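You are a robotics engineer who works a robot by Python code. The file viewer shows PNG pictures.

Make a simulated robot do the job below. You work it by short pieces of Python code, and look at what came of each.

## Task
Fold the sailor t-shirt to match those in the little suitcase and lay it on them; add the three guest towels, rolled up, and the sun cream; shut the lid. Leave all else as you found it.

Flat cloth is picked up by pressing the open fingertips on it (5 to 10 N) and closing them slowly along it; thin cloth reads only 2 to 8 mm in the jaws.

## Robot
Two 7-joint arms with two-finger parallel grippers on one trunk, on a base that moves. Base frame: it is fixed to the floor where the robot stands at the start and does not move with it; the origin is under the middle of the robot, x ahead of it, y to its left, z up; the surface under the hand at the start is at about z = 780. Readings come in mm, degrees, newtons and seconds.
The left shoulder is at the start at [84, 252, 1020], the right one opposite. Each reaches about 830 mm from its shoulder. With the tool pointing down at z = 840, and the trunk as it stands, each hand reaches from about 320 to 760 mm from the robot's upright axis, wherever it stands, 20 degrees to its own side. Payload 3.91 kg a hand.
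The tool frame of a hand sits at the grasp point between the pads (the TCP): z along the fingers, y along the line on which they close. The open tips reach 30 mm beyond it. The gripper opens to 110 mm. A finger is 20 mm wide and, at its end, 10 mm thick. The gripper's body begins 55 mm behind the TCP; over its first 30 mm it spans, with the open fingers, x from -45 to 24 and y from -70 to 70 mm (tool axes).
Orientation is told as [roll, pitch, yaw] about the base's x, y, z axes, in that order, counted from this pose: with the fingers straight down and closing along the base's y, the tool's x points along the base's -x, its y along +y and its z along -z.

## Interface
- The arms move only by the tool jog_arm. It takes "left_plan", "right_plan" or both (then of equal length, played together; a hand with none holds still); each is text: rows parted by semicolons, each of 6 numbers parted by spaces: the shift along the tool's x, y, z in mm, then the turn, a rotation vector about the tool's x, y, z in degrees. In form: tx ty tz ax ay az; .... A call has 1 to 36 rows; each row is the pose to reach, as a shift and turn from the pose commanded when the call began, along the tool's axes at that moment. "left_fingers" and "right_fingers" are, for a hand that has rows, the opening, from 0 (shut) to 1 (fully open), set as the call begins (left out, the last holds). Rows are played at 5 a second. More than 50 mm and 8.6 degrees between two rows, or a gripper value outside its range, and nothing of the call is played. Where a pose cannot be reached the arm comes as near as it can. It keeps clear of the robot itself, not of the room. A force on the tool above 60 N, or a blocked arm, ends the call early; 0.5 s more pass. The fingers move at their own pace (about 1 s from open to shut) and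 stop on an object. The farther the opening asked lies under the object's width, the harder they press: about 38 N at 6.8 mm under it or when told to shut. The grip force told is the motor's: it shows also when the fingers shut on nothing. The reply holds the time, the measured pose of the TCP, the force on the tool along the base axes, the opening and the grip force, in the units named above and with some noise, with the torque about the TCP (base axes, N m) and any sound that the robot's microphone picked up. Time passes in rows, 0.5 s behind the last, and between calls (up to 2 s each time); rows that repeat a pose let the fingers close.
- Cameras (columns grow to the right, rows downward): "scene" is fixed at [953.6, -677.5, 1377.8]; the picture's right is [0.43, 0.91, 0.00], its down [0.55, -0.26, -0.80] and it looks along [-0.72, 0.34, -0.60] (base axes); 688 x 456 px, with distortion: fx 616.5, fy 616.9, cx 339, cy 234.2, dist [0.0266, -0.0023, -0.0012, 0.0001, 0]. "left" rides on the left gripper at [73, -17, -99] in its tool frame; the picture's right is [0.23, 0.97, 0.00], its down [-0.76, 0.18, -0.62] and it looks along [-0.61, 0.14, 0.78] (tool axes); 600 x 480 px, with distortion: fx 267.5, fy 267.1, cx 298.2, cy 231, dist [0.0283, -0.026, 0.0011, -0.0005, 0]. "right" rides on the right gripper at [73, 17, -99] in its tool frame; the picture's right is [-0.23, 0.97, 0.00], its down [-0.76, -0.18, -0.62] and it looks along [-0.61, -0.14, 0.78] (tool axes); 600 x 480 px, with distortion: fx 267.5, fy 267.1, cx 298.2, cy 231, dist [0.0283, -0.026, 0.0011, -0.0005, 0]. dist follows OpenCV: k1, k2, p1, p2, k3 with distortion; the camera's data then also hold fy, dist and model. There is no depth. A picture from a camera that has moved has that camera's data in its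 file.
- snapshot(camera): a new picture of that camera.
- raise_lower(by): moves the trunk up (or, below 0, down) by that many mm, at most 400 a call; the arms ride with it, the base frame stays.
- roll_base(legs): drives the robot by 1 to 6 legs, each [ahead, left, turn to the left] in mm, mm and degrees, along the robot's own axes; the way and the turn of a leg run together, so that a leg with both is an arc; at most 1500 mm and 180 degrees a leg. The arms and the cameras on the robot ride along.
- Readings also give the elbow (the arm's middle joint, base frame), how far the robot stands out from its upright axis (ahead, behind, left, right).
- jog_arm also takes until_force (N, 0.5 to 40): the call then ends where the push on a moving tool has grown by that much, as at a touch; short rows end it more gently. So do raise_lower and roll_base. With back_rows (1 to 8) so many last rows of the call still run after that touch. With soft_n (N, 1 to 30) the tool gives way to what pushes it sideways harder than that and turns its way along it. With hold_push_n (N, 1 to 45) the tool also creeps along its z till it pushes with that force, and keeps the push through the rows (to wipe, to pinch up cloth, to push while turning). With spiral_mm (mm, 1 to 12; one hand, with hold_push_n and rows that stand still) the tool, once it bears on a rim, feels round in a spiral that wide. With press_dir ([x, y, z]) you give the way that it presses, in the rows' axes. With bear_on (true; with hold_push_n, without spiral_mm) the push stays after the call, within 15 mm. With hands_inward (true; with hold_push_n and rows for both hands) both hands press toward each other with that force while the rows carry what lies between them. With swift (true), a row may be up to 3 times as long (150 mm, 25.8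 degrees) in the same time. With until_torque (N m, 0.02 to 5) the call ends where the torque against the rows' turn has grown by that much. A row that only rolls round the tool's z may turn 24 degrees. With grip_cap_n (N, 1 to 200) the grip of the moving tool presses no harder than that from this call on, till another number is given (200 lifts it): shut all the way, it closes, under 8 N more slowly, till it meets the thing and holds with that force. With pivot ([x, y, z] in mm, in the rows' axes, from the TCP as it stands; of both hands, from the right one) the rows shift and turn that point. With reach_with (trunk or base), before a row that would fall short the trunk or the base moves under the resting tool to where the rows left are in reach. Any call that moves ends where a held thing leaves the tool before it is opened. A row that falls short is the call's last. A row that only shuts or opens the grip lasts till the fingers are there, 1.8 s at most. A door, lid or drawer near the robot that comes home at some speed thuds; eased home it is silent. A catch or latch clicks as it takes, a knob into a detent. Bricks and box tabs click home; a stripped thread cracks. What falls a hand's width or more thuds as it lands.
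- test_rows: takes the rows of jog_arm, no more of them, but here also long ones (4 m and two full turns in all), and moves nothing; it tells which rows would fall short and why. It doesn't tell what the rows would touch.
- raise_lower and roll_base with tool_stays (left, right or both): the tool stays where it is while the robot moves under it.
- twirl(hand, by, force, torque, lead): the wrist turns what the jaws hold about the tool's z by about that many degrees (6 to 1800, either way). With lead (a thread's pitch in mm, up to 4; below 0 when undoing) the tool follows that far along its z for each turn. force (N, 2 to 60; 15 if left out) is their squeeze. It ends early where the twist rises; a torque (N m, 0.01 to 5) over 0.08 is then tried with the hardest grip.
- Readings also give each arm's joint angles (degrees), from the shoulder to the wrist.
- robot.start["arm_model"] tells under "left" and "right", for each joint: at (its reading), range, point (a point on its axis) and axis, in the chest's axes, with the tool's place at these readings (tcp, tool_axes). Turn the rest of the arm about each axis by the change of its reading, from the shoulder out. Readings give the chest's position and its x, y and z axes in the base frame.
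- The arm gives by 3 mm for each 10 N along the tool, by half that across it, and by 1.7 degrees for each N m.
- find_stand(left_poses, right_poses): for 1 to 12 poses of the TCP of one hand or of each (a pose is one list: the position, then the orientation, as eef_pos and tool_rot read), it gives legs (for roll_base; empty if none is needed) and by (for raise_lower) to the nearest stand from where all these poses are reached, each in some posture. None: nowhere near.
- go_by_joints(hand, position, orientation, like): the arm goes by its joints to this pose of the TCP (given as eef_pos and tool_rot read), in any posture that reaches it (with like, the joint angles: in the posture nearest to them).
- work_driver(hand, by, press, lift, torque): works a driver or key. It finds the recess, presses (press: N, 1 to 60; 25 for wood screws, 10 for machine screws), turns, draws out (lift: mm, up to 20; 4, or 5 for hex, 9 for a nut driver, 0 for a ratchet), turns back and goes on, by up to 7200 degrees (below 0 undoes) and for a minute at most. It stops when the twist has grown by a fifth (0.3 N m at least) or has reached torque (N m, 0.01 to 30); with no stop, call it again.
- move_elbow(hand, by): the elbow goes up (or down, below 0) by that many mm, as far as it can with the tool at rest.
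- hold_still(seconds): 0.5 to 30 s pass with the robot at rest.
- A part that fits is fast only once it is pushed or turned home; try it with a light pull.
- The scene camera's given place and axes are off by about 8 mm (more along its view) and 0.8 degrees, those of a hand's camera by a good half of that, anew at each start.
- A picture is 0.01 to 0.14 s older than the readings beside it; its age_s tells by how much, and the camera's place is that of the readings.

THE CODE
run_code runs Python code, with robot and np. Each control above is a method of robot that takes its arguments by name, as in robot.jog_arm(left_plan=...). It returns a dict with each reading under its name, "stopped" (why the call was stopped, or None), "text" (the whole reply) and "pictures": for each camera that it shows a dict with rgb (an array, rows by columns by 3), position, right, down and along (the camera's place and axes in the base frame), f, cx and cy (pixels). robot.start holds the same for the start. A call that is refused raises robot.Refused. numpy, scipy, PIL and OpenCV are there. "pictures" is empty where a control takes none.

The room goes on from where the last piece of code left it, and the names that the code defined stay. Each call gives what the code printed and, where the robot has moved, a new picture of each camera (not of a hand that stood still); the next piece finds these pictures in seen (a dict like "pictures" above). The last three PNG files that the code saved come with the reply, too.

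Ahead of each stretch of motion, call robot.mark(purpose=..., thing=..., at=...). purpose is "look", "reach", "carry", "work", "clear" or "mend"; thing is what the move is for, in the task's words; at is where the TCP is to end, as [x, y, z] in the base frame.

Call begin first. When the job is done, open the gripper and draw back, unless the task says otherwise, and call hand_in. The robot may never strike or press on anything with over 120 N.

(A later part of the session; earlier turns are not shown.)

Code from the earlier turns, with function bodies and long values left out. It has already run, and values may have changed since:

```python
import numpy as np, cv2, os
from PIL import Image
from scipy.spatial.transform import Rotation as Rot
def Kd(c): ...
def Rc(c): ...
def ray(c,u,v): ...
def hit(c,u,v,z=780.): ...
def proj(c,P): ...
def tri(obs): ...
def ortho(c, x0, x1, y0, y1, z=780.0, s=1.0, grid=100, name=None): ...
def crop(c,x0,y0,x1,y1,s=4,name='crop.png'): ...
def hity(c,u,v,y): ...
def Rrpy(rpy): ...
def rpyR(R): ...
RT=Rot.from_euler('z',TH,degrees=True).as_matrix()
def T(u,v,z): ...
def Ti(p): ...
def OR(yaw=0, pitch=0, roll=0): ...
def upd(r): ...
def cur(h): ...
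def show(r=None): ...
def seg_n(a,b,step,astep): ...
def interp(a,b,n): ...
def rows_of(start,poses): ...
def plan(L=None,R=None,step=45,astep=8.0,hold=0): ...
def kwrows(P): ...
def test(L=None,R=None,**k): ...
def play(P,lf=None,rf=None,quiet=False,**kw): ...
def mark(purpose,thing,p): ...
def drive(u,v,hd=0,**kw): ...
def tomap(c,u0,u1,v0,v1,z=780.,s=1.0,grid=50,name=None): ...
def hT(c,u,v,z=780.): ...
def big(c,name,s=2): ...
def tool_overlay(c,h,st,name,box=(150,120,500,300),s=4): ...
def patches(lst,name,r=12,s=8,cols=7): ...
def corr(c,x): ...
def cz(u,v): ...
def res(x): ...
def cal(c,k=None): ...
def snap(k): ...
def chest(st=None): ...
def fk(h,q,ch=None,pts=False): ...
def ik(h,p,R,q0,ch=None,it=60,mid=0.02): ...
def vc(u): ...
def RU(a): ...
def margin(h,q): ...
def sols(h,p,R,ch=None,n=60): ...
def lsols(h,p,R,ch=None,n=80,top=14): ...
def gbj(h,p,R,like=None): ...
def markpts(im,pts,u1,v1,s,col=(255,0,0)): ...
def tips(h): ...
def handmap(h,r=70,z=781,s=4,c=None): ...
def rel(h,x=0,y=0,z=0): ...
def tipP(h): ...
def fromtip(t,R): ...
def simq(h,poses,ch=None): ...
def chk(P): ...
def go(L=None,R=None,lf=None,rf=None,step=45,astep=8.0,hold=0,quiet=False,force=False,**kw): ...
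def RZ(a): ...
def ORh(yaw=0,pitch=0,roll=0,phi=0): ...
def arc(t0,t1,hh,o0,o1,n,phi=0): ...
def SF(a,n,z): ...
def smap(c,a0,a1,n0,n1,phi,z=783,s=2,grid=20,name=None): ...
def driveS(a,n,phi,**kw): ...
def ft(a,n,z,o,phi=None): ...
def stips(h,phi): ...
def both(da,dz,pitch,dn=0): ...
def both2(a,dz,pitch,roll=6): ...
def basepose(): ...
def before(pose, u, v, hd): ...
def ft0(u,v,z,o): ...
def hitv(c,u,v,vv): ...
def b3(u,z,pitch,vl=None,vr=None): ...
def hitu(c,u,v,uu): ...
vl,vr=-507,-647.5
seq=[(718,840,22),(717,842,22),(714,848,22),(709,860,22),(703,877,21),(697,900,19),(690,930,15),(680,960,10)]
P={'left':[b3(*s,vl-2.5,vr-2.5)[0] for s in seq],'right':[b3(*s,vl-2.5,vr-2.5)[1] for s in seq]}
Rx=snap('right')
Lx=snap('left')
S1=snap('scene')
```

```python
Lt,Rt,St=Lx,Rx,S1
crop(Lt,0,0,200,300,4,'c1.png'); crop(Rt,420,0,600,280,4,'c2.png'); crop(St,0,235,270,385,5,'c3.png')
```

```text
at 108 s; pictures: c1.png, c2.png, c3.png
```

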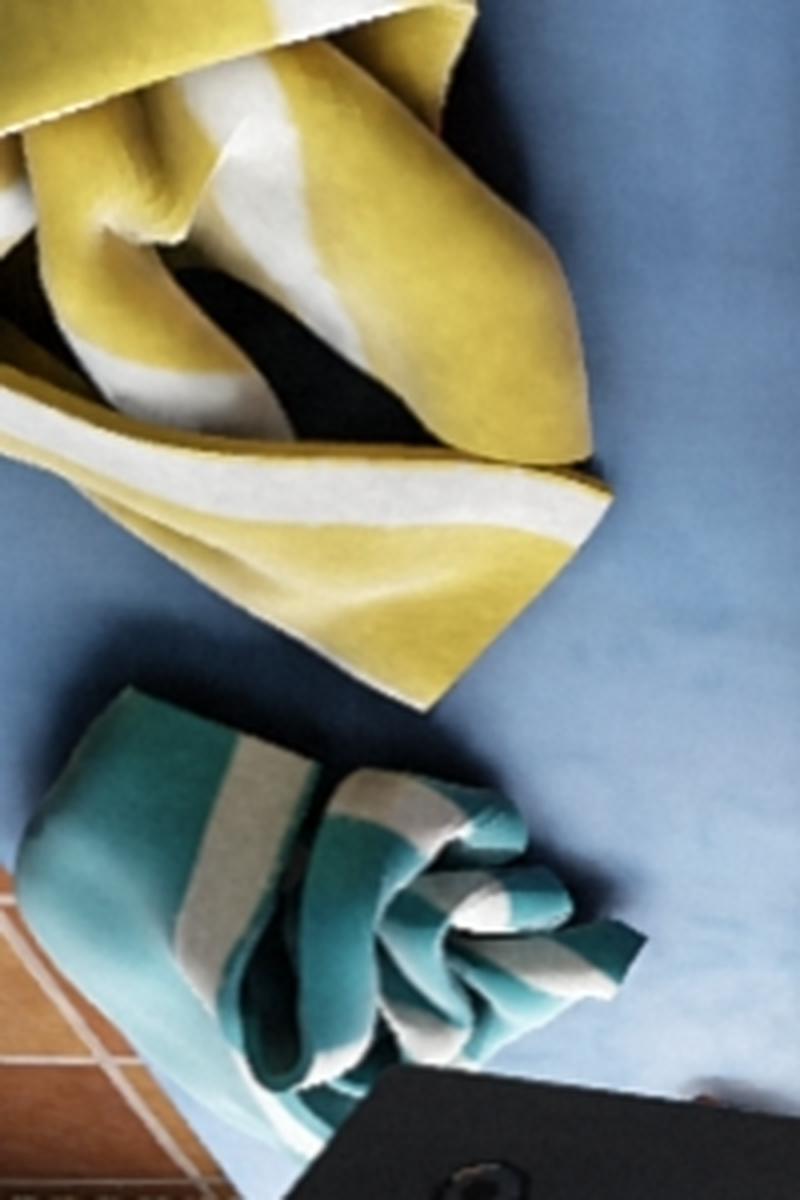

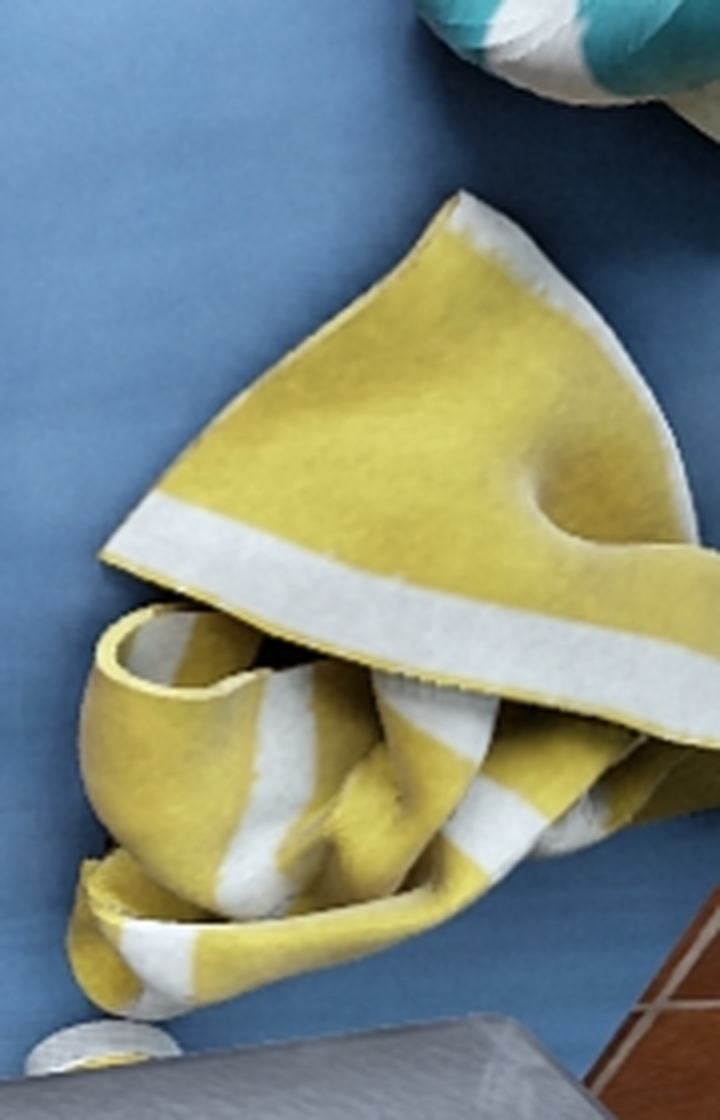

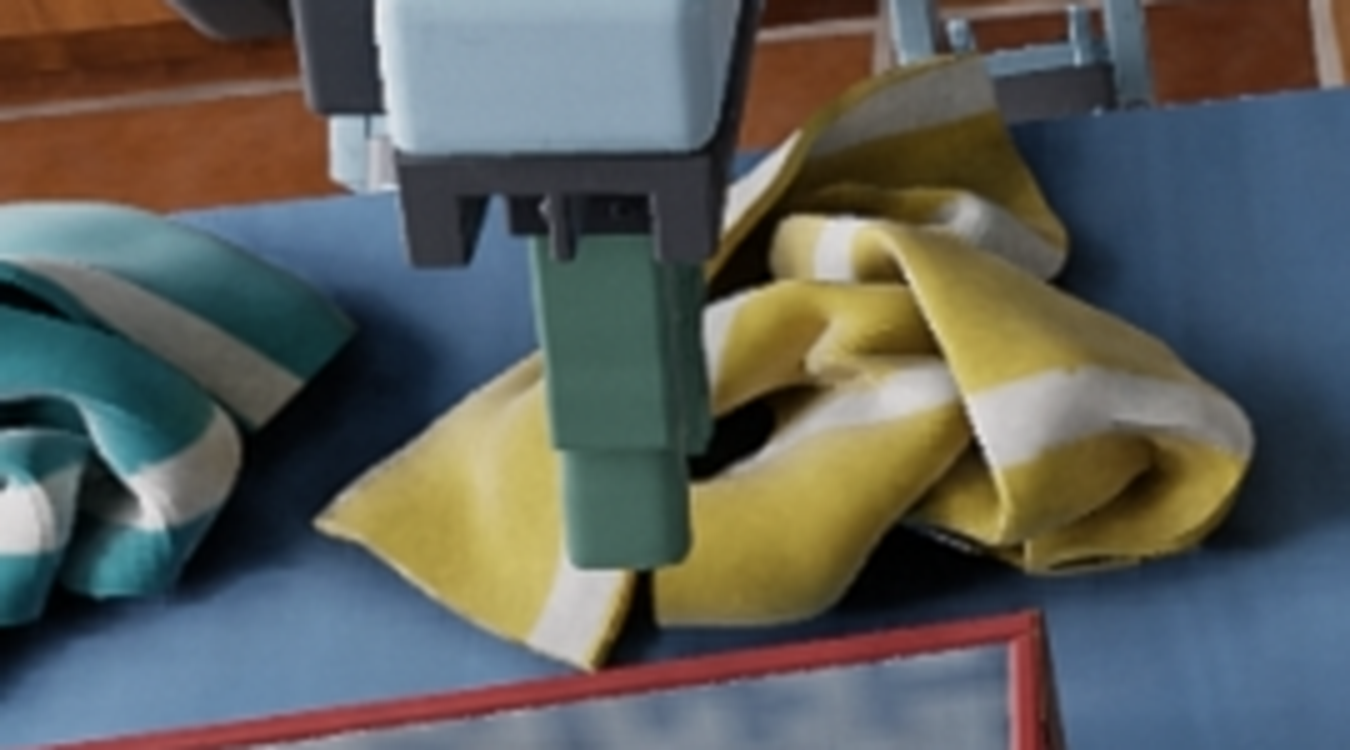

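```python
CH0=chest()
def chest_at(u,v,hd=0,dz=0):
    b,h0=basepose(); M=RZ(hd-h0); cp,cR=chest()
    return (T(u,v,0)+M@(cp-T(*b))+np.array([0,0,dz]),M@cR)
def MR(h,theta,mis=20.):
    # mandrel orientation (table frame). theta=0: closing axis vertical, camera toward the robot. theta>0: top rolls toward the robot
    s=-1 if h=='left' else 1
    m=np.radians(mis)
    z=np.array([np.sin(m),s*np.cos(m),0]); x=np.array([-np.cos(m),s*np.sin(m),0]); y=np.cross(z,x)
    return RT@Rot.from_euler('y',-theta,degrees=True).as_matrix()@np.column_stack([x,y,z])
ch=chest_at(-90,-100)
for h,vv in (('left',-20),('right',-180)):
    print(h,'grasp'); R=MR(h,0,22); lsols(h,*fromtip((343,vv,780),R),ch,n=60)
print('camera up'); R=MR('left',270,20); lsols('left',*fromtip((420,-20,810),R),ch,n=60)
```

```text
left grasp
   [ 24   9   1 122  89 -65  24] m 21 elb [-35. 203. 694.]
   [ 29 -19  20 122  75 -96  20] m 4 elb [ -7.  51. 703.]
   [ 42  52 -40 122 137 -19  -4] m 21 elb [ 43. 401. 809.]
   [ 50  57 -51 122 160 -15 -25] m 4 elb [ 65. 416. 834.]
   [  65   61  -70  122 -160  -15  -61] m 4 elb [ 96. 429. 870.]
   [  88   63  -97  122 -127  -22  -90] m 21 elb [135. 432. 914.]
   [ 115   57 -129  122 -107  -36 -104] m 17 elb [187. 416. 970.]
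   [  25    0    7  122  -95   76 -157] m 15 elb [-33. 151. 689.]
   [  29  -19   19  122 -105   95 -160] m 4 elb [ -8.  53. 703.]
   [  27   29  -13  122  -79   44 -158] m 13 elb [-19. 304. 727.]
   [  33   44  -27  122  -64   28 -167] m 4 elb [ 14. 370. 772.]
   [ 45  55 -45 122 -34  17 168] m 4 elb [ 53. 409. 820.]
   [ 52  58 -54 122 -13  15 149] m 21 elb [ 70. 419. 840.]
   [ 65  61 -69 122  19  15 120] m 21 elb [ 95. 428. 869.]
   [ 75  63 -82 122  38  18 103] m 21 elb [113. 432. 890.]
   [ 104   61 -115  122   65   29   80] m 21 elb [162. 426. 944.]
   [ -62  125   47  122 -105  -39 -106] m 4 elb [196. 411. 979.]
   [ -45  143   20  122  -91  -62 -110] m 4 elb [ 265.  342. 1045.]
   [-62 125  46 122  75  39  74] m 4 elb [196. 411. 979.]
right grasp
   [ 25  -3   8 122  83 -78  23] m 19 elb [ -31. -339.  690.]
   [ 42  52 -41 122 135 -19  -3] m 21 elb [  45. -603.  807.]
   [ 48  55 -49 122 153 -15 -18] m 11 elb [  62. -615.  826.]
   [  65   61  -70  122 -160  -15  -62] m 4 elb [  97. -631.  867.]
   [  98   61 -109  122 -117  -27  -98] m 21 elb [ 155. -631.  932.]
   [ 117   55 -132  122 -104  -38 -106] m 14 elb [ 197. -614.  976.]
   [  29  -19   19  122 -105   95 -160] m 4 elb [  -9. -255.  704.]
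   [  25   21   -8  122  -85   52 -156] m 15 elb [ -28. -467.  709.]
   [  31   39  -23  122  -70   32 -163] m 9 elb [   5. -556.  757.]
   [ 46  54 -46 122 -34  16 168] m 4 elb [  56. -612.  820.]
   [ 59  59 -62 122   3  14 134] m 21 elb [  84. -627.  853.]
   [ 84  62 -92 122  50  20  92] m 21 elb [ 130. -635.  904.]
   [  96   61 -106  122   61   25   83] m 21 elb [ 151. -632.  927.]
   [ 110   58 -123  122   71   33   76] m 21 elb [ 179. -623.  957.]
   [ -62  125   47  122 -104  -39 -107] m 4 elb [ 199. -613.  978.]
   [ -50  136   29  122  -95  -53 -110] m 10 elb [ 243. -575. 1022.]
   [-62 126  46 122  76  39  73] m 4 elb [ 200. -612.  979.]
   [-45 143  21 122  90  61  70] m 4 elb [ 265. -546. 1043.]
camera up
   [  58    1    5  102   75 -106  123] m 8 elb [154. 159. 731.]
   [ 69  39 -36 102 109 -64 121] m 42 elb [166. 348. 817.]
   [ 85  49 -60 102 126 -49 112] m 37 elb [184. 386. 883.]
   [ 95  52 -74 102 136 -44 105] m 27 elb [194. 395. 918.]
   [112  53 -97 102 156 -38  91] m 8 elb [211. 397. 971.]
   [ 139   44 -135  102 -160  -37   56] m 4 elb [ 244.  366. 1065.]
   [ 59  17  -9 102 -91  89 -55] m 25 elb [152. 244. 744.]
   [ 72  42 -40 102 -68  61 -60] m 42 elb [169. 357. 828.]
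   [ 117   52 -103  102  -18   36  -94] m 42 elb [216. 395. 985.]
   [ 127   50 -118  102   -2   35 -107] m 28 elb [ 228.  387. 1021.]
   [ 141   43 -138  102   24   37 -127] m 9 elb [ 247.  360. 1073.]
   [ -41  137   44  102 -159  -37   55] m 5 elb [ 245.  364. 1068.]
   [ -34  143   32  102 -143  -41   42] m 4 elb [ 258.  337. 1100.]
   [-62 128  75 102 -17  36 -95] m 4 elb [217. 395. 989.]
   [ -46  133   52  102   10   35 -117] m 13 elb [ 237.  376. 1046.]
   [ -35  141   35  102   33   40 -135] m 5 elb [ 254.  345. 1092.]
at 108 s; pictures: none, as the robot has not moved
```

```python
mark('reach','yellow guest towel',T(540,-575,860))
r=drive(25,-520,0)
Lw=[ft0(385,-478,890,(-30,0,0))]
Rw=[ft0(545,-590,880,(100,0,3))]
r=go(L=Lw,R=Rw,lf=0.55,rf=0.45)
S1=snap('scene'); Rx=snap('right'); Lx=snap('left')
big(Lx,'b1.png'); big(Rx,'b2.png')
```

```text
l uvz [ 499.8 -449.4  986.1] zaxis [ 0.16 -0.1  -0.98] yaxis [0.99 0.   0.16] F [0.4 0.2 0. ] open 23.8 gf 0.0 q [132, 27, -72, 109, 95, -101, -8] elb [ 412. -144. 1073.]
r uvz [ 499.9 -594.2  989.7] zaxis [ 0.16  0.1  -0.98] yaxis [-0.99  0.01 -0.16] F [0.1 0.2 0.2] open 24.1 gf 0.1 q [133, 27, -72, 108, 96, -101, -7] elb [ 413. -900. 1076.]
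t 110.0 base uv [  21. -523.] hd 0.0 chest [  91. -523. 1034.] travel [-283.0, 231.0] out [520.0, 320.0, 440.0, 440.0]
  | left joints allow a turn about the tool's z of: [240.0, -110.0]
  | right joints allow a turn about the tool's z of: [200.0, -140.0]
l uvz [ 384.3 -477.9  920.5] zaxis [ 0. -0. -1.] yaxis [0.5  0.87 0.  ] F [-0.1  0.2  0.2] open 60.9 gf 0.1 q [134, 22, -83, 123, 104, -94, 72] elb [ 421. -172. 1081.]
r uvz [ 544.9 -591.6  910.9] zaxis [ 0.    0.05 -1.  ] yaxis [-0.99 -0.17 -0.01] F [ 0.   0.2 -0.3] open 49.3 gf 0.1 q [125, 23, -77, 95, 92, -100, -27] elb [ 425. -878. 1032.]
t 112.7 base uv [  21. -522.] hd 0.0 chest [  91. -523. 1033.] travel [-283.0, 231.0] out [580.0, 320.0, 410.0, 420.0]
at 113 s; pictures: scene, right, left, b1.png, b2.png
```

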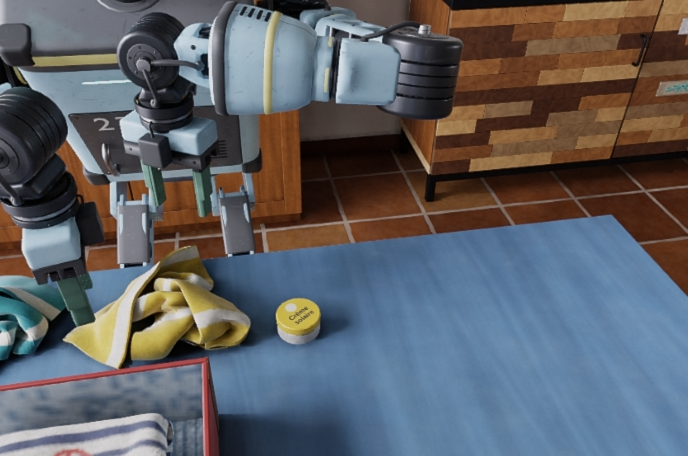

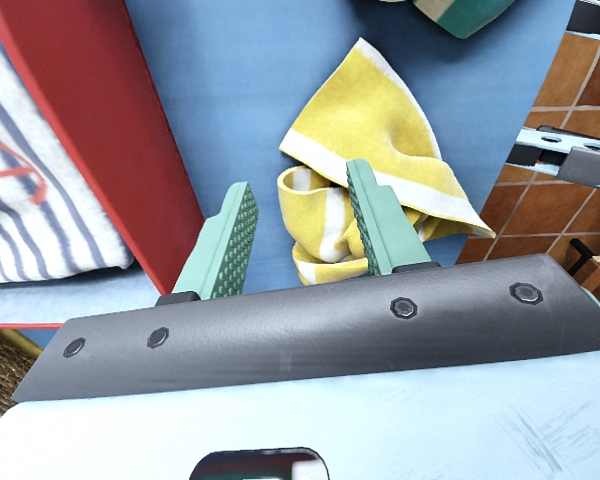

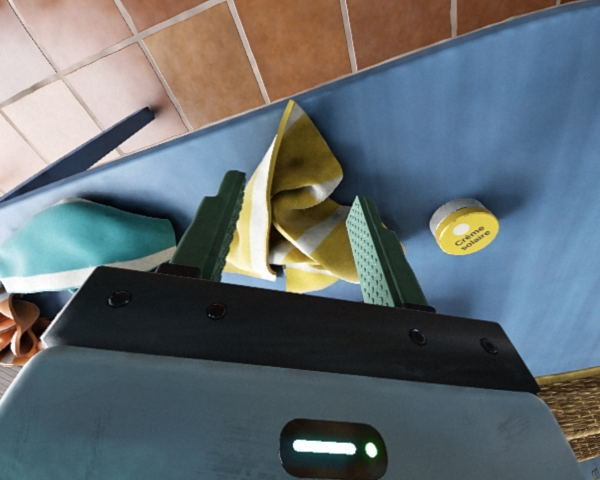

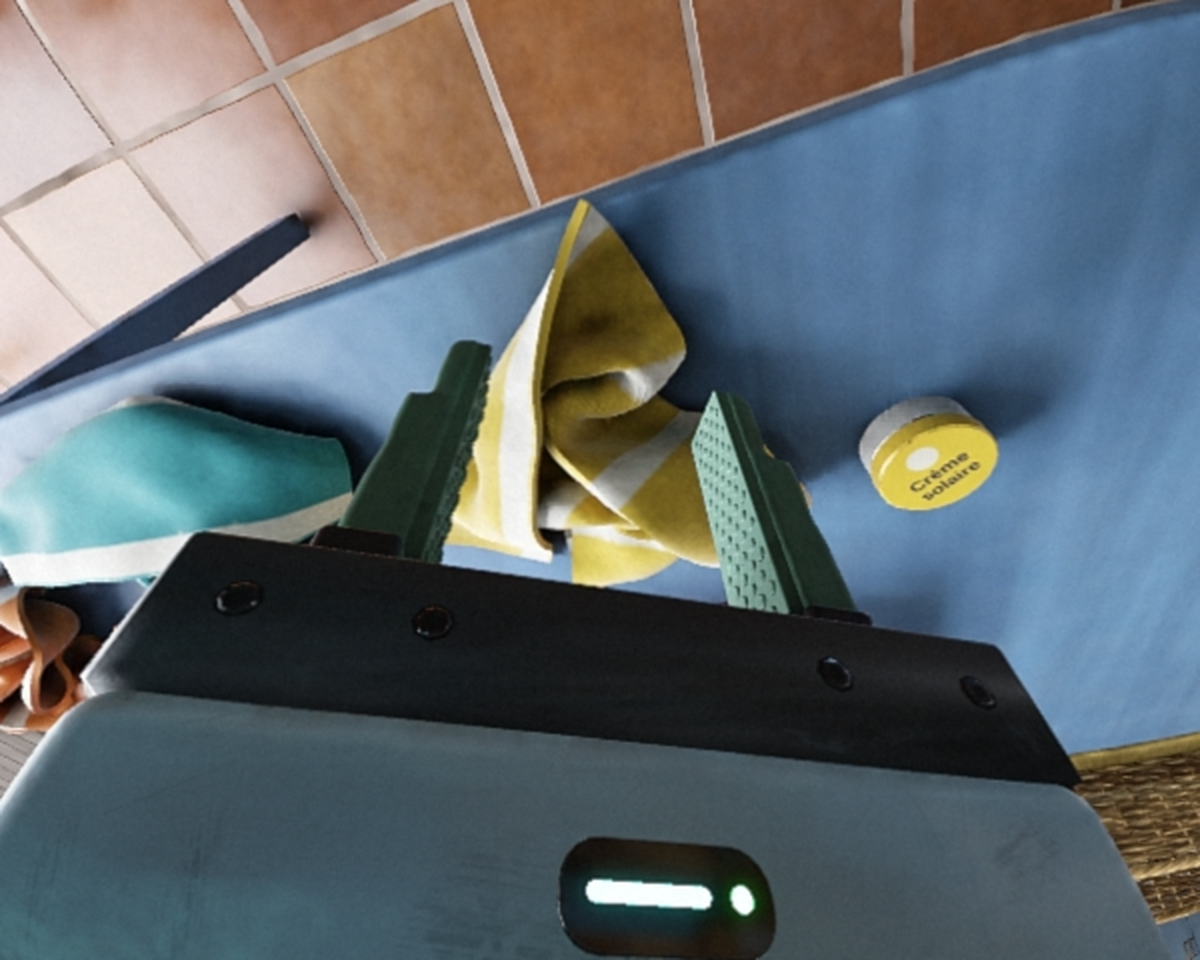

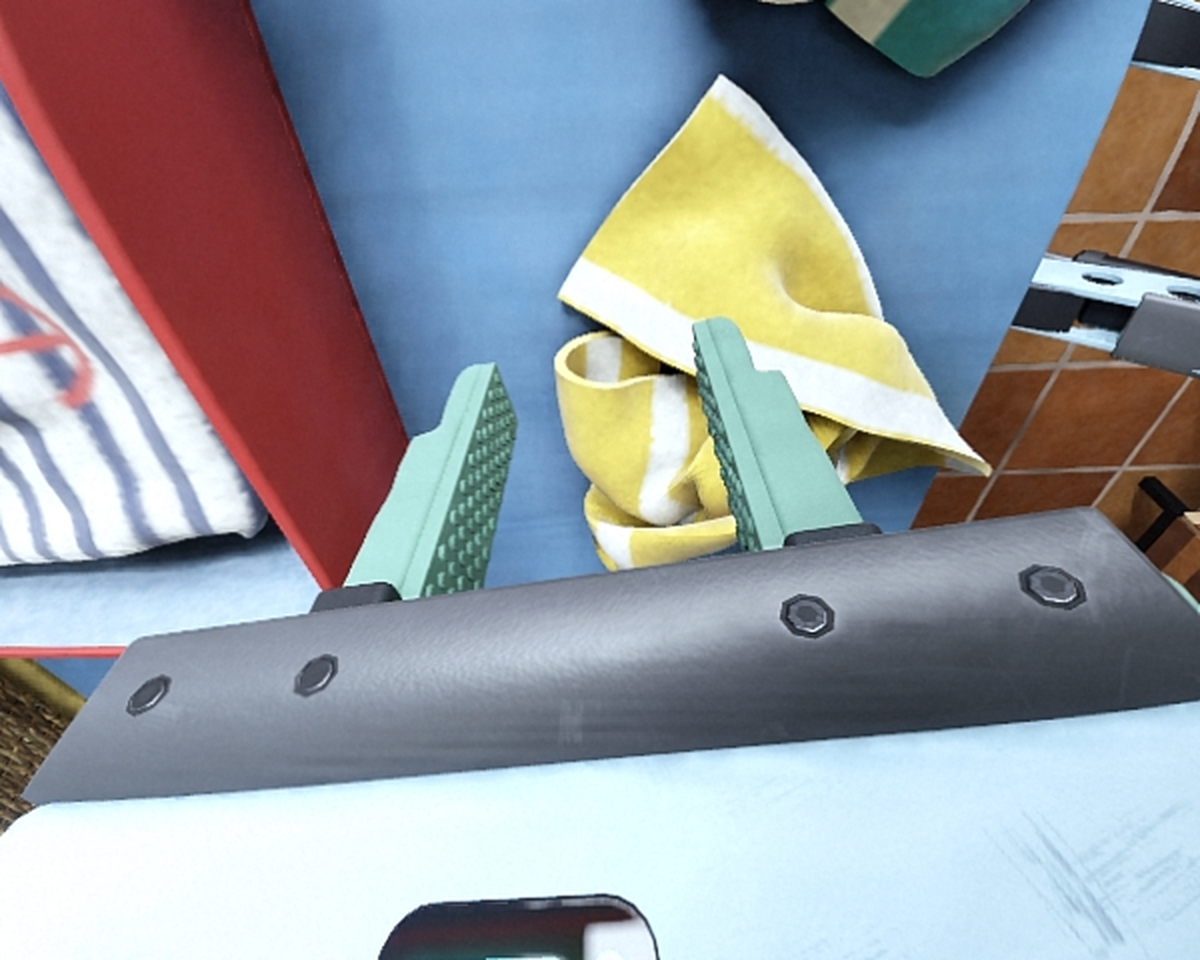

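```python
def dens(pl,step=0.25):
    pl=np.array(pl,float); out=[]
    for a,b in zip(pl[:-1],pl[1:]):
        n=max(2,int(np.linalg.norm(b-a)/step)); out+=list(a+(b-a)*np.linspace(0,1,n,endpoint=False)[:,None])
    return np.array(out+[pl[-1]])
def curve3(cA,ptsA,cB,plB,sa=1,sb=1):
    B=dens(np.array(plB)/sb); rb=np.array([ray(cB,*p) for p in B]); d=np.array(cB['position'])-np.array(cA['position']); out=[]
    for p in np.array(ptsA)/sa:
        ra=ray(cA,*p); n=np.cross(ra,rb); n/=np.linalg.norm(n,axis=1)[:,None]; e=np.abs(n@d); i=e.argmin()
        out.append(np.r_[Ti(tri([(cA,*p),(cB,*B[i])])[0]),e[i]].round(1))
    return np.array(out)
def t3(*obs):
    P,e=tri(obs); return Ti(P).round(1),float(np.abs(e).max())
print('yel2',t3((Rx,279.3,149),(Lx,275.5,279.5),(S1,117.3,368.5)))
print('yel3',t3((Rx,495,236),(Lx,291.5,100),(S1,195.3,244.6)))
print(curve3(Rx,[(600,323),(680,370),(820,413),(880,430),(930,445),(965,458)],Lx,[(583,200),(562,262),(545,330),(540,400),(540,470),(538,520),(551,559)],2,2))
print('long edge',t3((Lx,342.5,175),(S1,213,284)), t3((Rx,361,37.5),(S1,62.3,339)))
```

```text
yel2 (array([ 563.4, -567.2,  781. ]), 2.6)
yel3 (array([ 354.7, -474.4,  800.6]), 2.0)
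[[ 5.471e+02 -5.592e+02  7.924e+02  0.000e+00]
 [ 5.153e+02 -5.481e+02  8.141e+02  1.000e-01]
 [ 4.582e+02 -5.299e+02  8.217e+02  0.000e+00]
 [ 4.312e+02 -5.196e+02  8.213e+02  0.000e+00]
 [ 4.066e+02 -5.094e+02  8.200e+02  0.000e+00]
 [ 3.881e+02 -5.004e+02  8.191e+02  0.000e+00]]
long edge (array([ 432.6, -450.5,  788. ]), 0.9) (array([ 504.4, -642.3,  786.4]), 1.6)
at 113 s; pictures: none, as the robot has not moved
```

```python
Lw=[ft0(380,-481,830,(-15,0,0)),ft0(380,-481,785,(-15,0,0))+(15,)]
Rw=[ft0(534,-576,835,(102,0,0)),ft0(534,-576,792,(102,0,0))]
r=go(L=Lw,R=Rw,lf=0.62,rf=0.42,quiet=True)
r=play({'right':[rel('right',0,0,4)]*5},hold_push_n=7)
```

```text
| left joints allow a turn about the tool's z of: [260.0, -80.0]
  | right joints allow a turn about the tool's z of: [200.0, -140.0]
  | right joints allow a turn about the tool's z of: [200.0, -140.0]
l uvz [ 379.7 -480.9  814.7] zaxis [ 0. -0. -1.] yaxis [ 0.26  0.97 -0.  ] F [-0.3  0.   0.2] open 68.0 gf 0.0 q [125, 22, -94, 126, 88, -87, 90] elb [ 428. -177. 1022.]
r uvz [ 533.4 -575.9  820.5] zaxis [-0.01  0.   -1.  ] yaxis [-0.98 -0.21  0.01] F [0.1 0.4 7.3] open 46.2 gf 0.0 q [118, 21, -84, 96, 85, -94, -27] elb [ 428. -865.  990.]
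t 115.3 base uv [  21. -522.] hd 0.0 chest [  91. -523. 1033.] travel [-283.0, 231.0] out [570.0, 320.0, 410.0, 400.0]
at 115 s; pictures: scene, right, left
```

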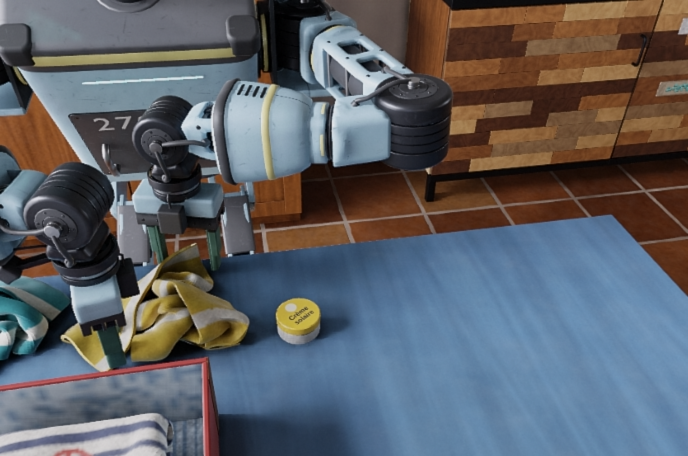

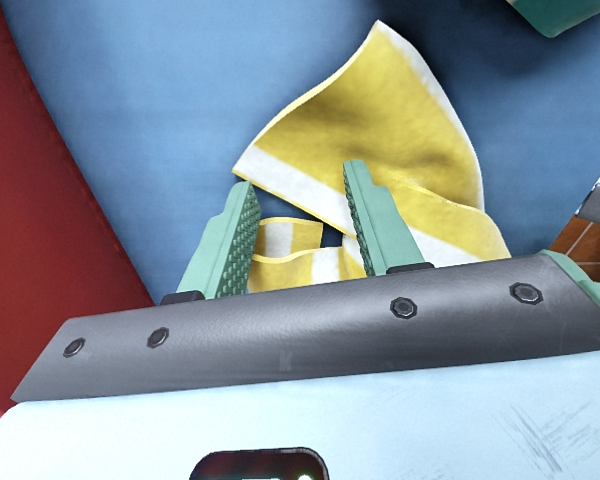

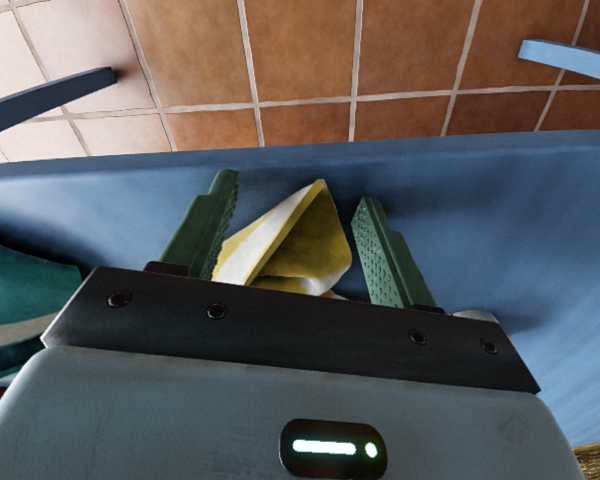

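```python
S1=snap('scene'); Rx=snap('right'); Lx=snap('left')
crop(S1,40,235,270,385,5,'c1.png')
print('yel3',t3((Lx,320,179),(S1,195,246)))
print('yel2 z782',hT(Rx,232,171,782),'z787',hT(Rx,232,171,787))
Image.fromarray(np.hstack([handmap('left',z=800,c=Lx),handmap('right',z=784,c=Rx)])).save('m1.png')
```

```text
yel3 (array([ 359.7, -473. ,  802.9]), 4.9)
yel2 z782 [ 569.8 -580.3  782. ] z787 [ 568.4 -582.7  787. ]
at 115 s; pictures: c1.png, m1.png
```

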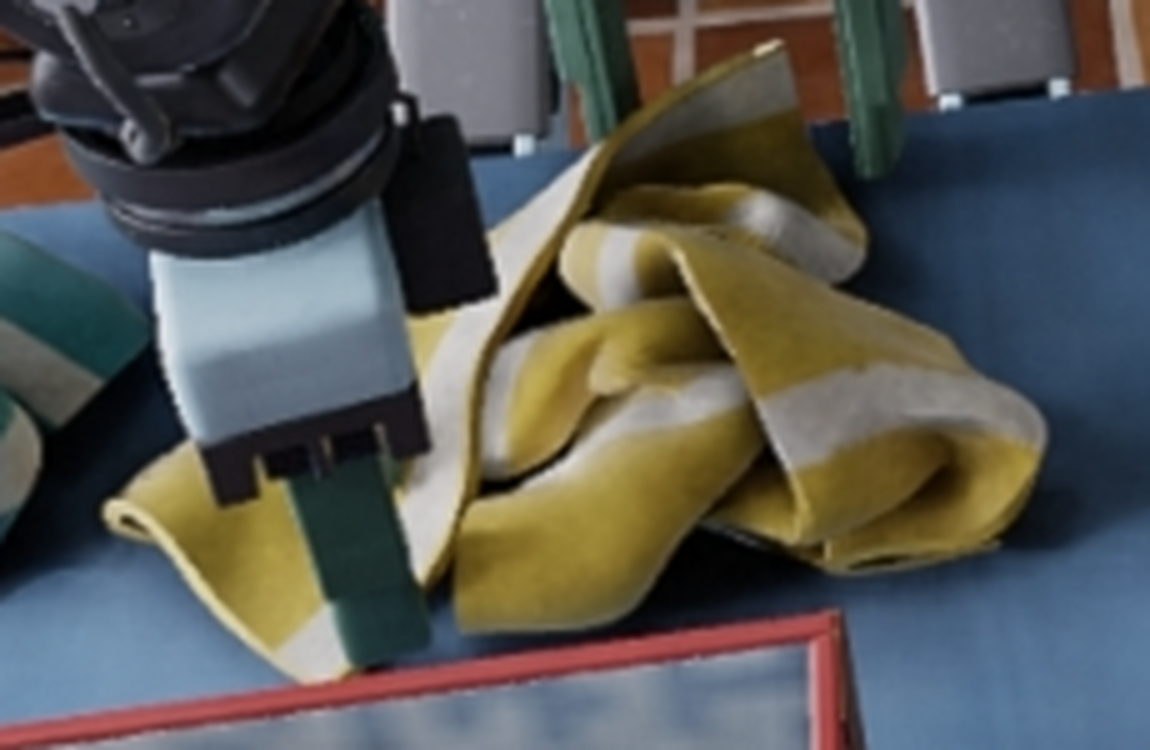

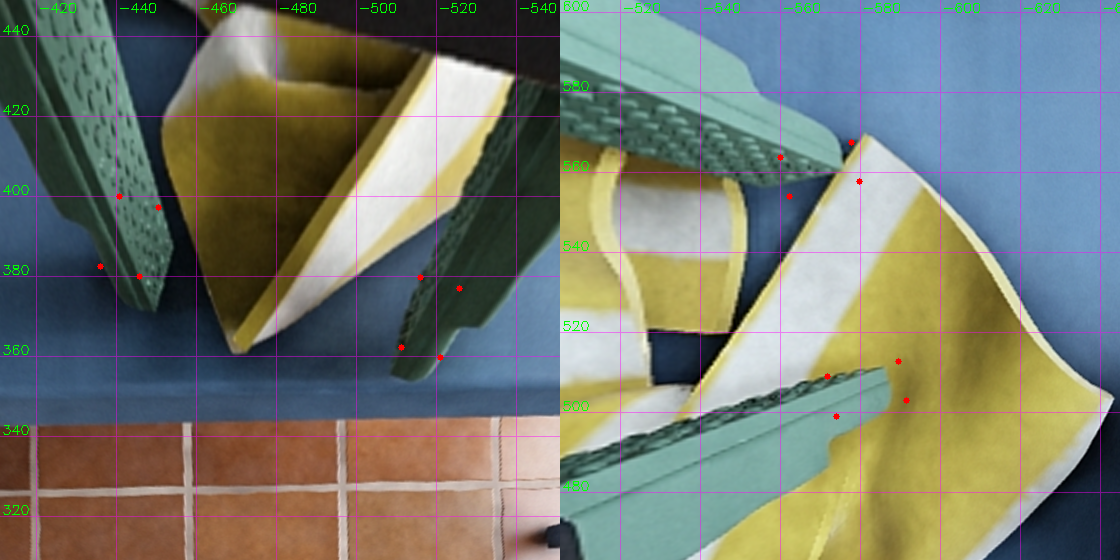

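```python
mark('mend','corner of the yellow guest towel',ft0(545,-582,784,(97,0,0))[0])
Rw=[ft0(534,-577,802,(101,0,0)),ft0(545,-580,802,(97,0,0)),ft0(545,-581,792,(97,0,0))]
Lw=[ft0(386,-480,785,(-15,0,0))]
r=go(L=Lw,R=Rw,rf=0.31,quiet=True)
Image.fromarray(np.hstack([handmap('left',z=800),handmap('right',z=785)])).save('m1.png')
```

```text
| left joints allow a turn about the tool's z of: [260.0, -80.0]
  | right joints allow a turn about the tool's z of: [200.0, -140.0]
at 116 s; pictures: scene, right, left, m1.png
```

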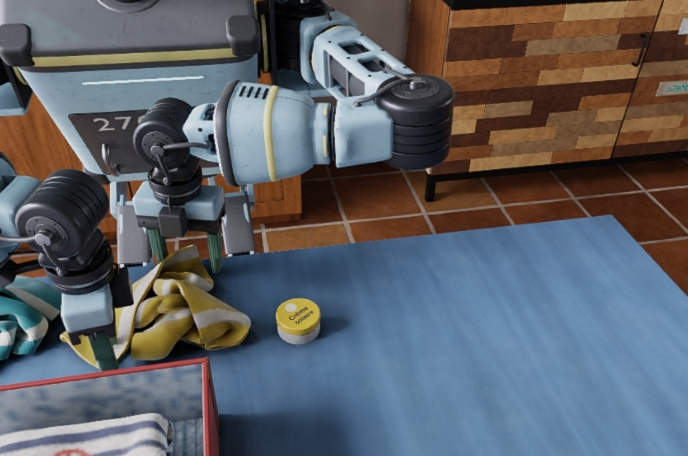

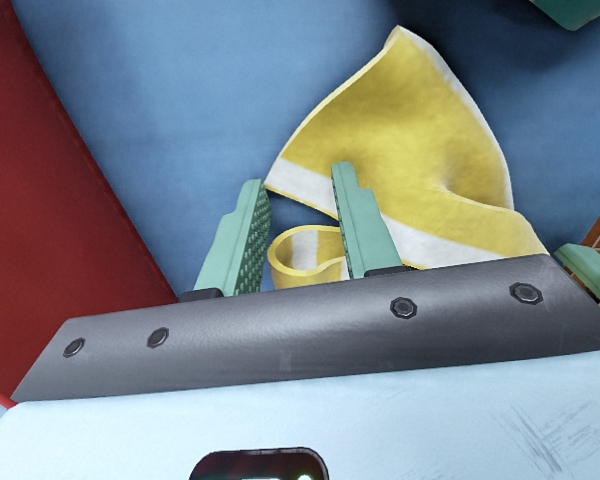

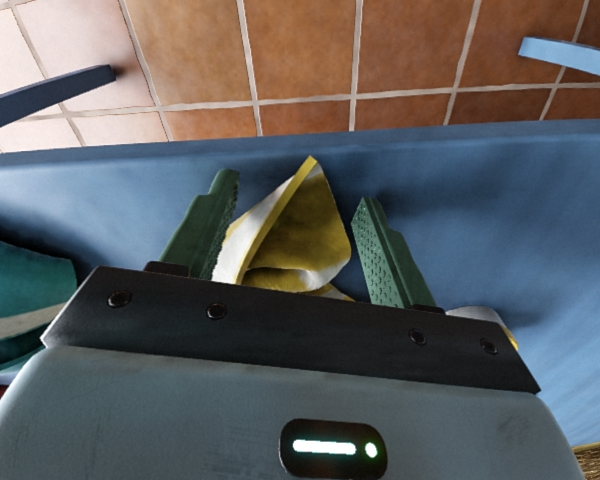

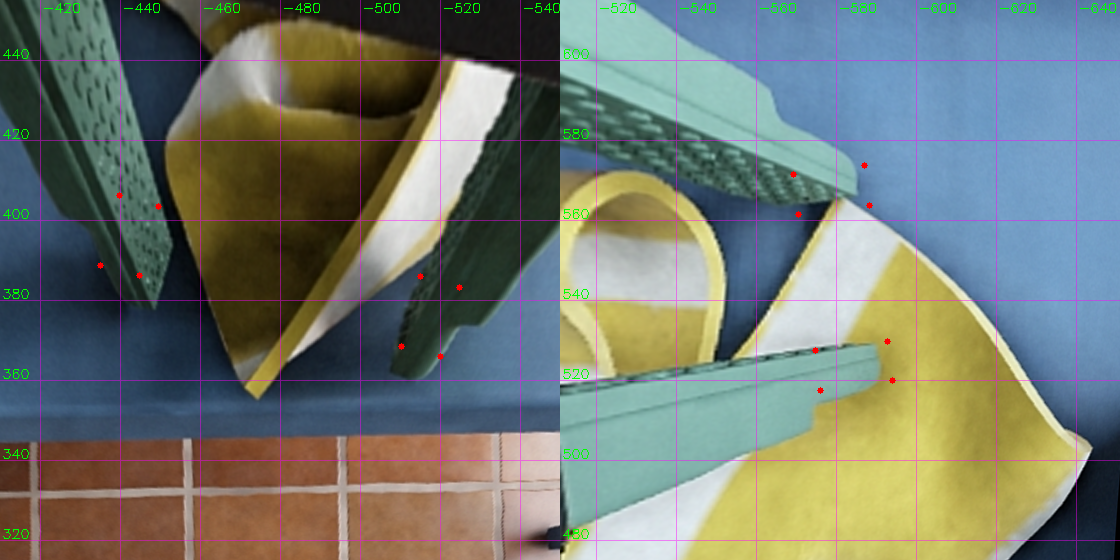

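```python
mark('reach','corners of the yellow guest towel',ft0(543,-582,784,(97,0,0))[0])
r=play({'right':[rel('right',0,2,4)]*4},hold_push_n=7,quiet=True)
r=play({'right':[rel('right',0,y,0) for y in (3,6,9,10,10,10)]},rf=0,hold_push_n=7,grip_cap_n=35)
r=play({'left':[cur('left')]*6},lf=0,grip_cap_n=35)
```

```text
| right joints allow a turn about the tool's z of: [200.0, -140.0]
  | right joints allow a turn about the tool's z of: [200.0, -150.0]
l uvz [ 385.8 -479.9  814.7] zaxis [ 0. -0. -1.] yaxis [ 0.26  0.97 -0.  ] F [-0.3  0.   0. ] open 68.0 gf 0.1 q [125, 22, -94, 125, 88, -87, 88] elb [ 428. -174. 1022.]
r uvz [ 534.  -582.7  815.3] zaxis [ 0.01  0.   -1.  ] yaxis [-0.99 -0.13 -0.01] F [1.5 1.4 5.6] open 0.0 gf 29.3 q [117, 22, -84, 98, 84, -94, -22] elb [ 425. -872.  985.]
t 118.9 base uv [  21. -522.] hd 0.0 chest [  91. -523. 1033.] travel [-283.0, 231.0] out [570.0, 320.0, 410.0, 410.0]
  | left joints allow a turn about the tool's z of: [260.0, -80.0]
l uvz [ 386.3 -480.2  815. ] zaxis [-0.  0. -1.] yaxis [0.26 0.97 0.  ] F [0.  0.  0.1] open 3.1 gf 38.1 q [125, 22, -94, 125, 89, -87, 88] elb [ 428. -176. 1022.]
r uvz [ 533.9 -582.8  815.3] zaxis [ 0.01  0.   -1.  ] yaxis [-0.99 -0.13 -0.01] F [1.6 1.6 6.1] open 0.0 gf 29.7 q [117, 22, -84, 98, 84, -94, -22] elb [ 425. -872.  985.]
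t 120.8 base uv [  21. -522.] hd 0.0 chest [  91. -523. 1033.] travel [-283.0, 231.0] out [570.0, 320.0, 410.0, 410.0]
at 121 s; pictures: scene, right, left
```

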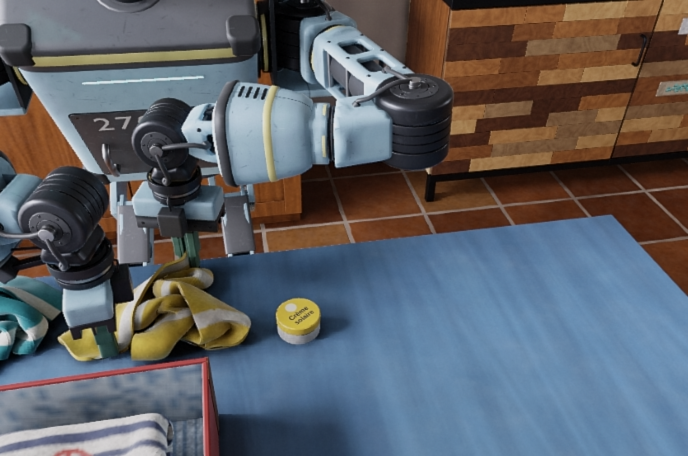

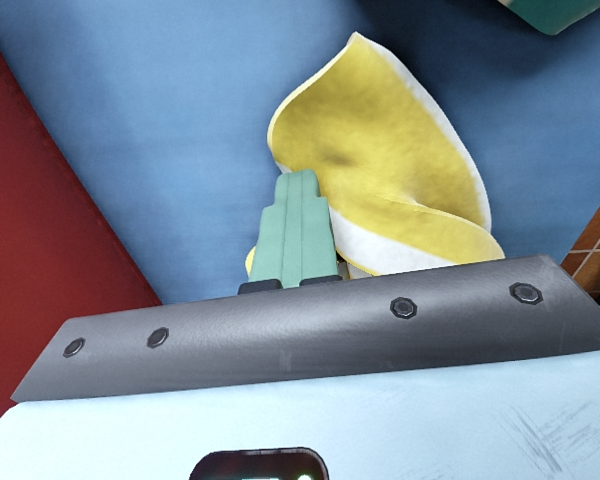

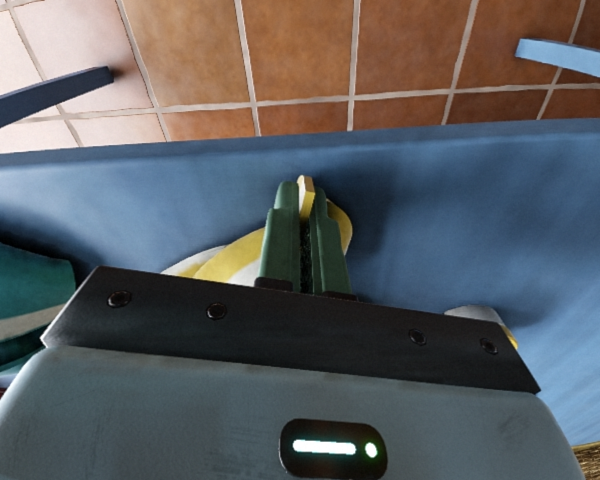

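```python
mark('mend','corner of the yellow guest towel',ft0(540,-585,830,(97,0,0))[0])
r=go(R=[ft0(536,-583,805,(97,0,0)),ft0(540,-585,835,(97,0,0))],rf=0.1)
S1=snap('scene'); Rx=snap('right'); crop(S1,40,235,270,385,5,'c1.png'); crop(Rx,200,0,520,280,3.5,'c2.png')
```

```text
| right joints allow a turn about the tool's z of: [190.0, -140.0]
l uvz [ 386.5 -480.3  814.9] zaxis [-0.  0. -1.] yaxis [0.26 0.97 0.  ] F [0.  0.  0.1] open 3.1 gf 37.8 q [125, 22, -94, 125, 89, -87, 88] elb [ 428. -176. 1022.]
r uvz [ 539.5 -585.   861.5] zaxis [-0.   -0.01 -1.  ] yaxis [-0.99 -0.13  0.  ] F [-0.1 -0.  -0.1] open 10.9 gf 0.2 q [121, 21, -80, 96, 88, -99, -23] elb [ 428. -869. 1007.]
t 121.7 base uv [  21. -522.] hd 0.0 chest [  91. -523. 1033.] travel [-283.0, 231.0] out [570.0, 320.0, 400.0, 410.0]
at 122 s; pictures: scene, right, c1.png, c2.png
```

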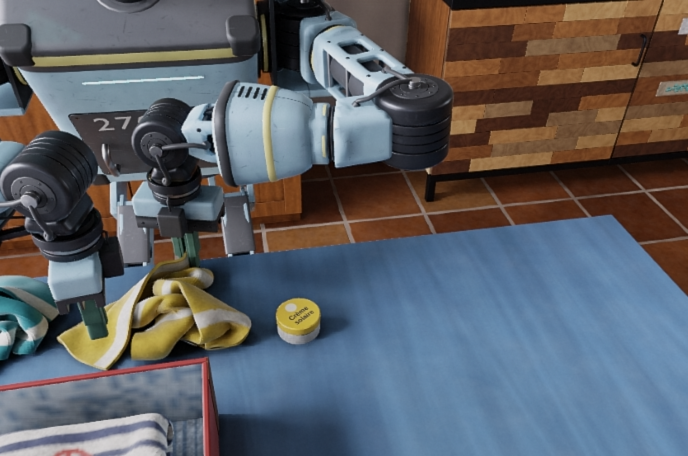

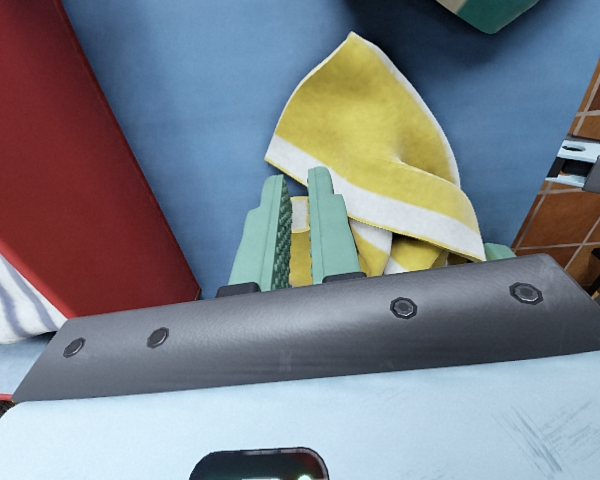

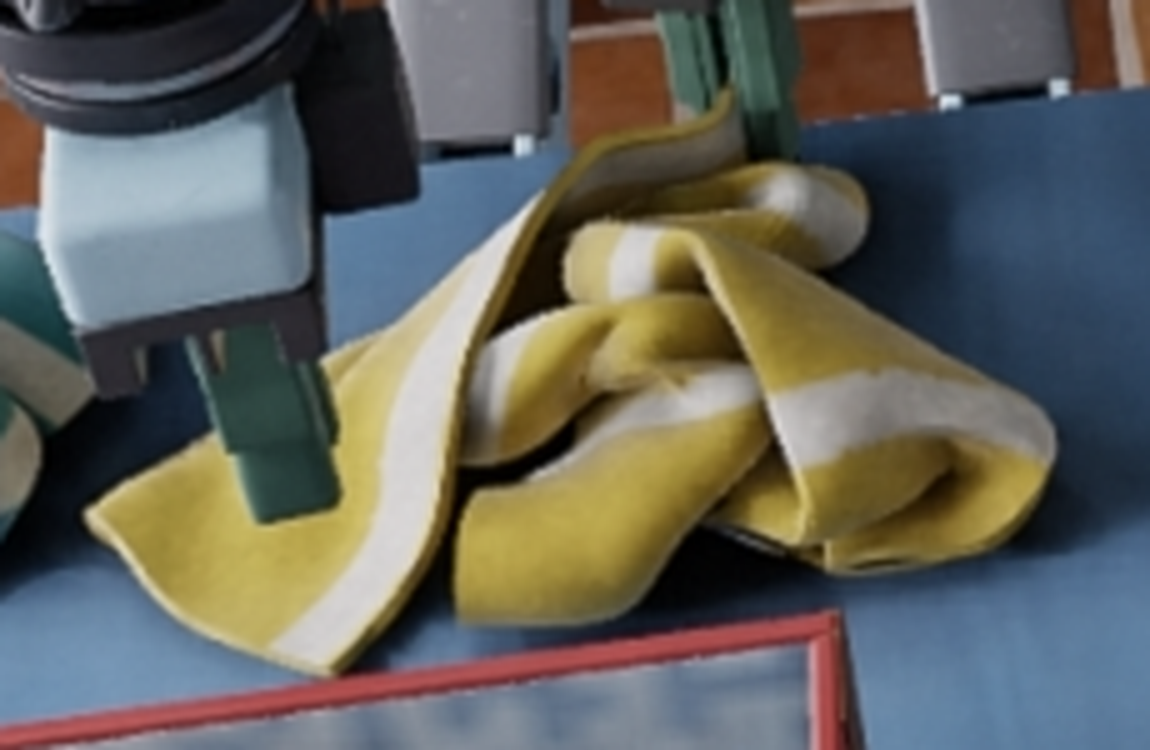

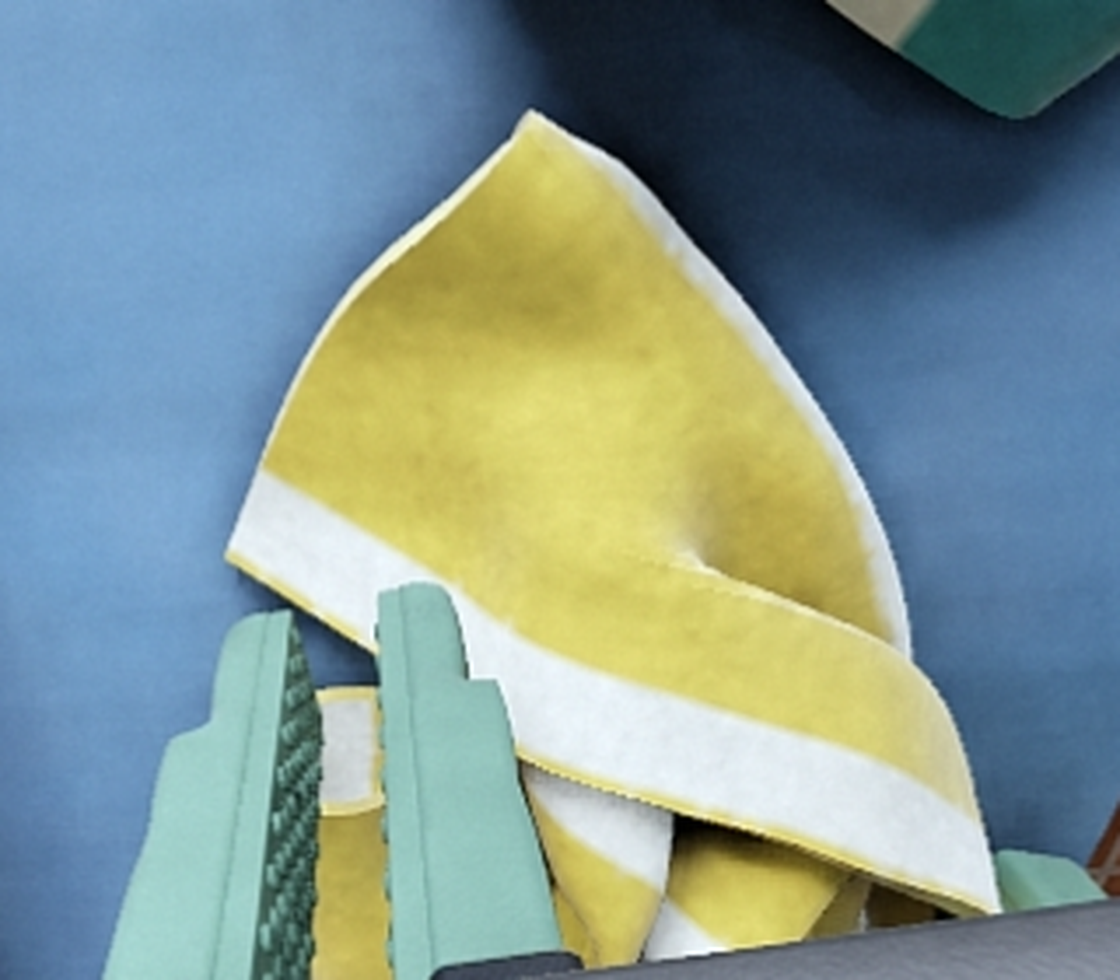

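```python
tomap(Rx,470,620,-680,-510,z=784,s=6,grid=10,name='m1.png')
print(t3((Rx,265.3,158.5),(S1,106,369.5)))
```

```text
(array([ 563.5, -582.6,  784. ]), 0.7)
at 122 s; pictures: m1.png
```

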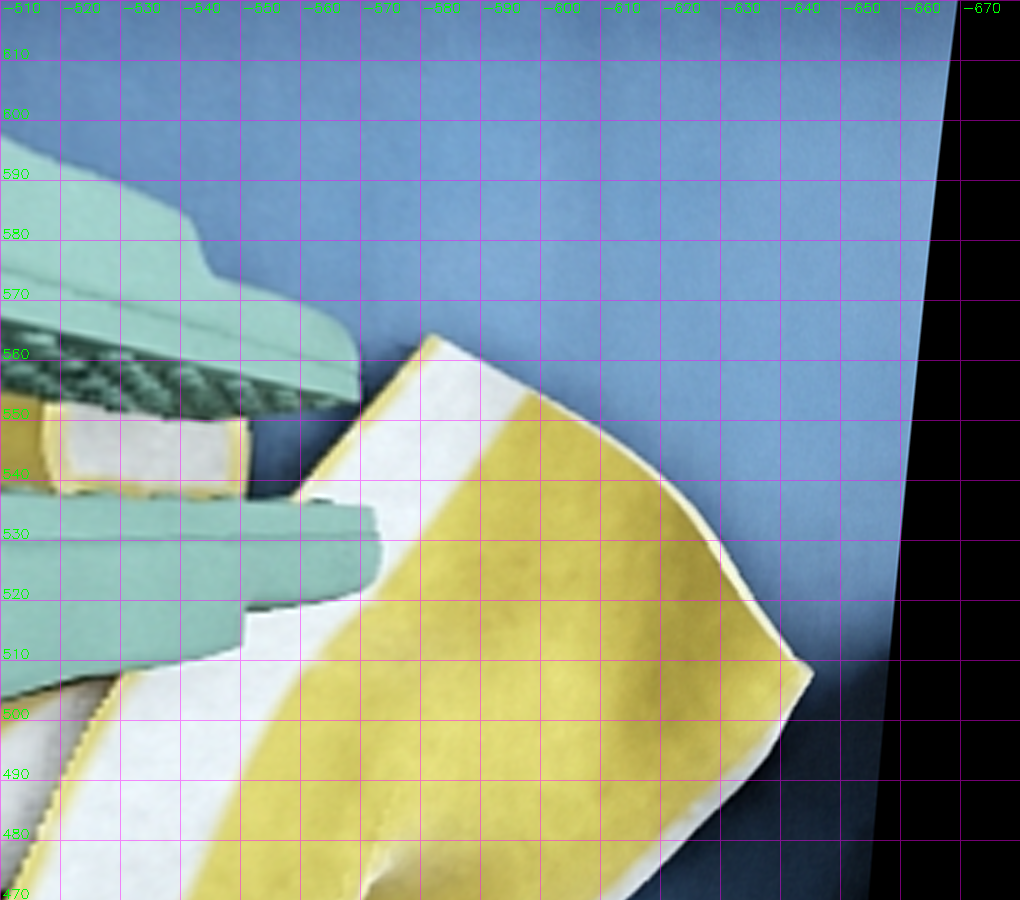

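```python
mark('reach','corner of the yellow guest towel',ft0(543,-590,782,(194,0,0))[0])
r=go(R=[ft0(543,-590,835,(194,0,0)),ft0(543,-590,790,(194,0,0))+(16,)],rf=0.57,quiet=True)
Image.fromarray(handmap('right',z=784,s=5)).save('m1.png')
```

```text
| right joints allow a turn about the tool's z of: [290.0, -50.0]
at 125 s; pictures: scene, right, m1.png
```

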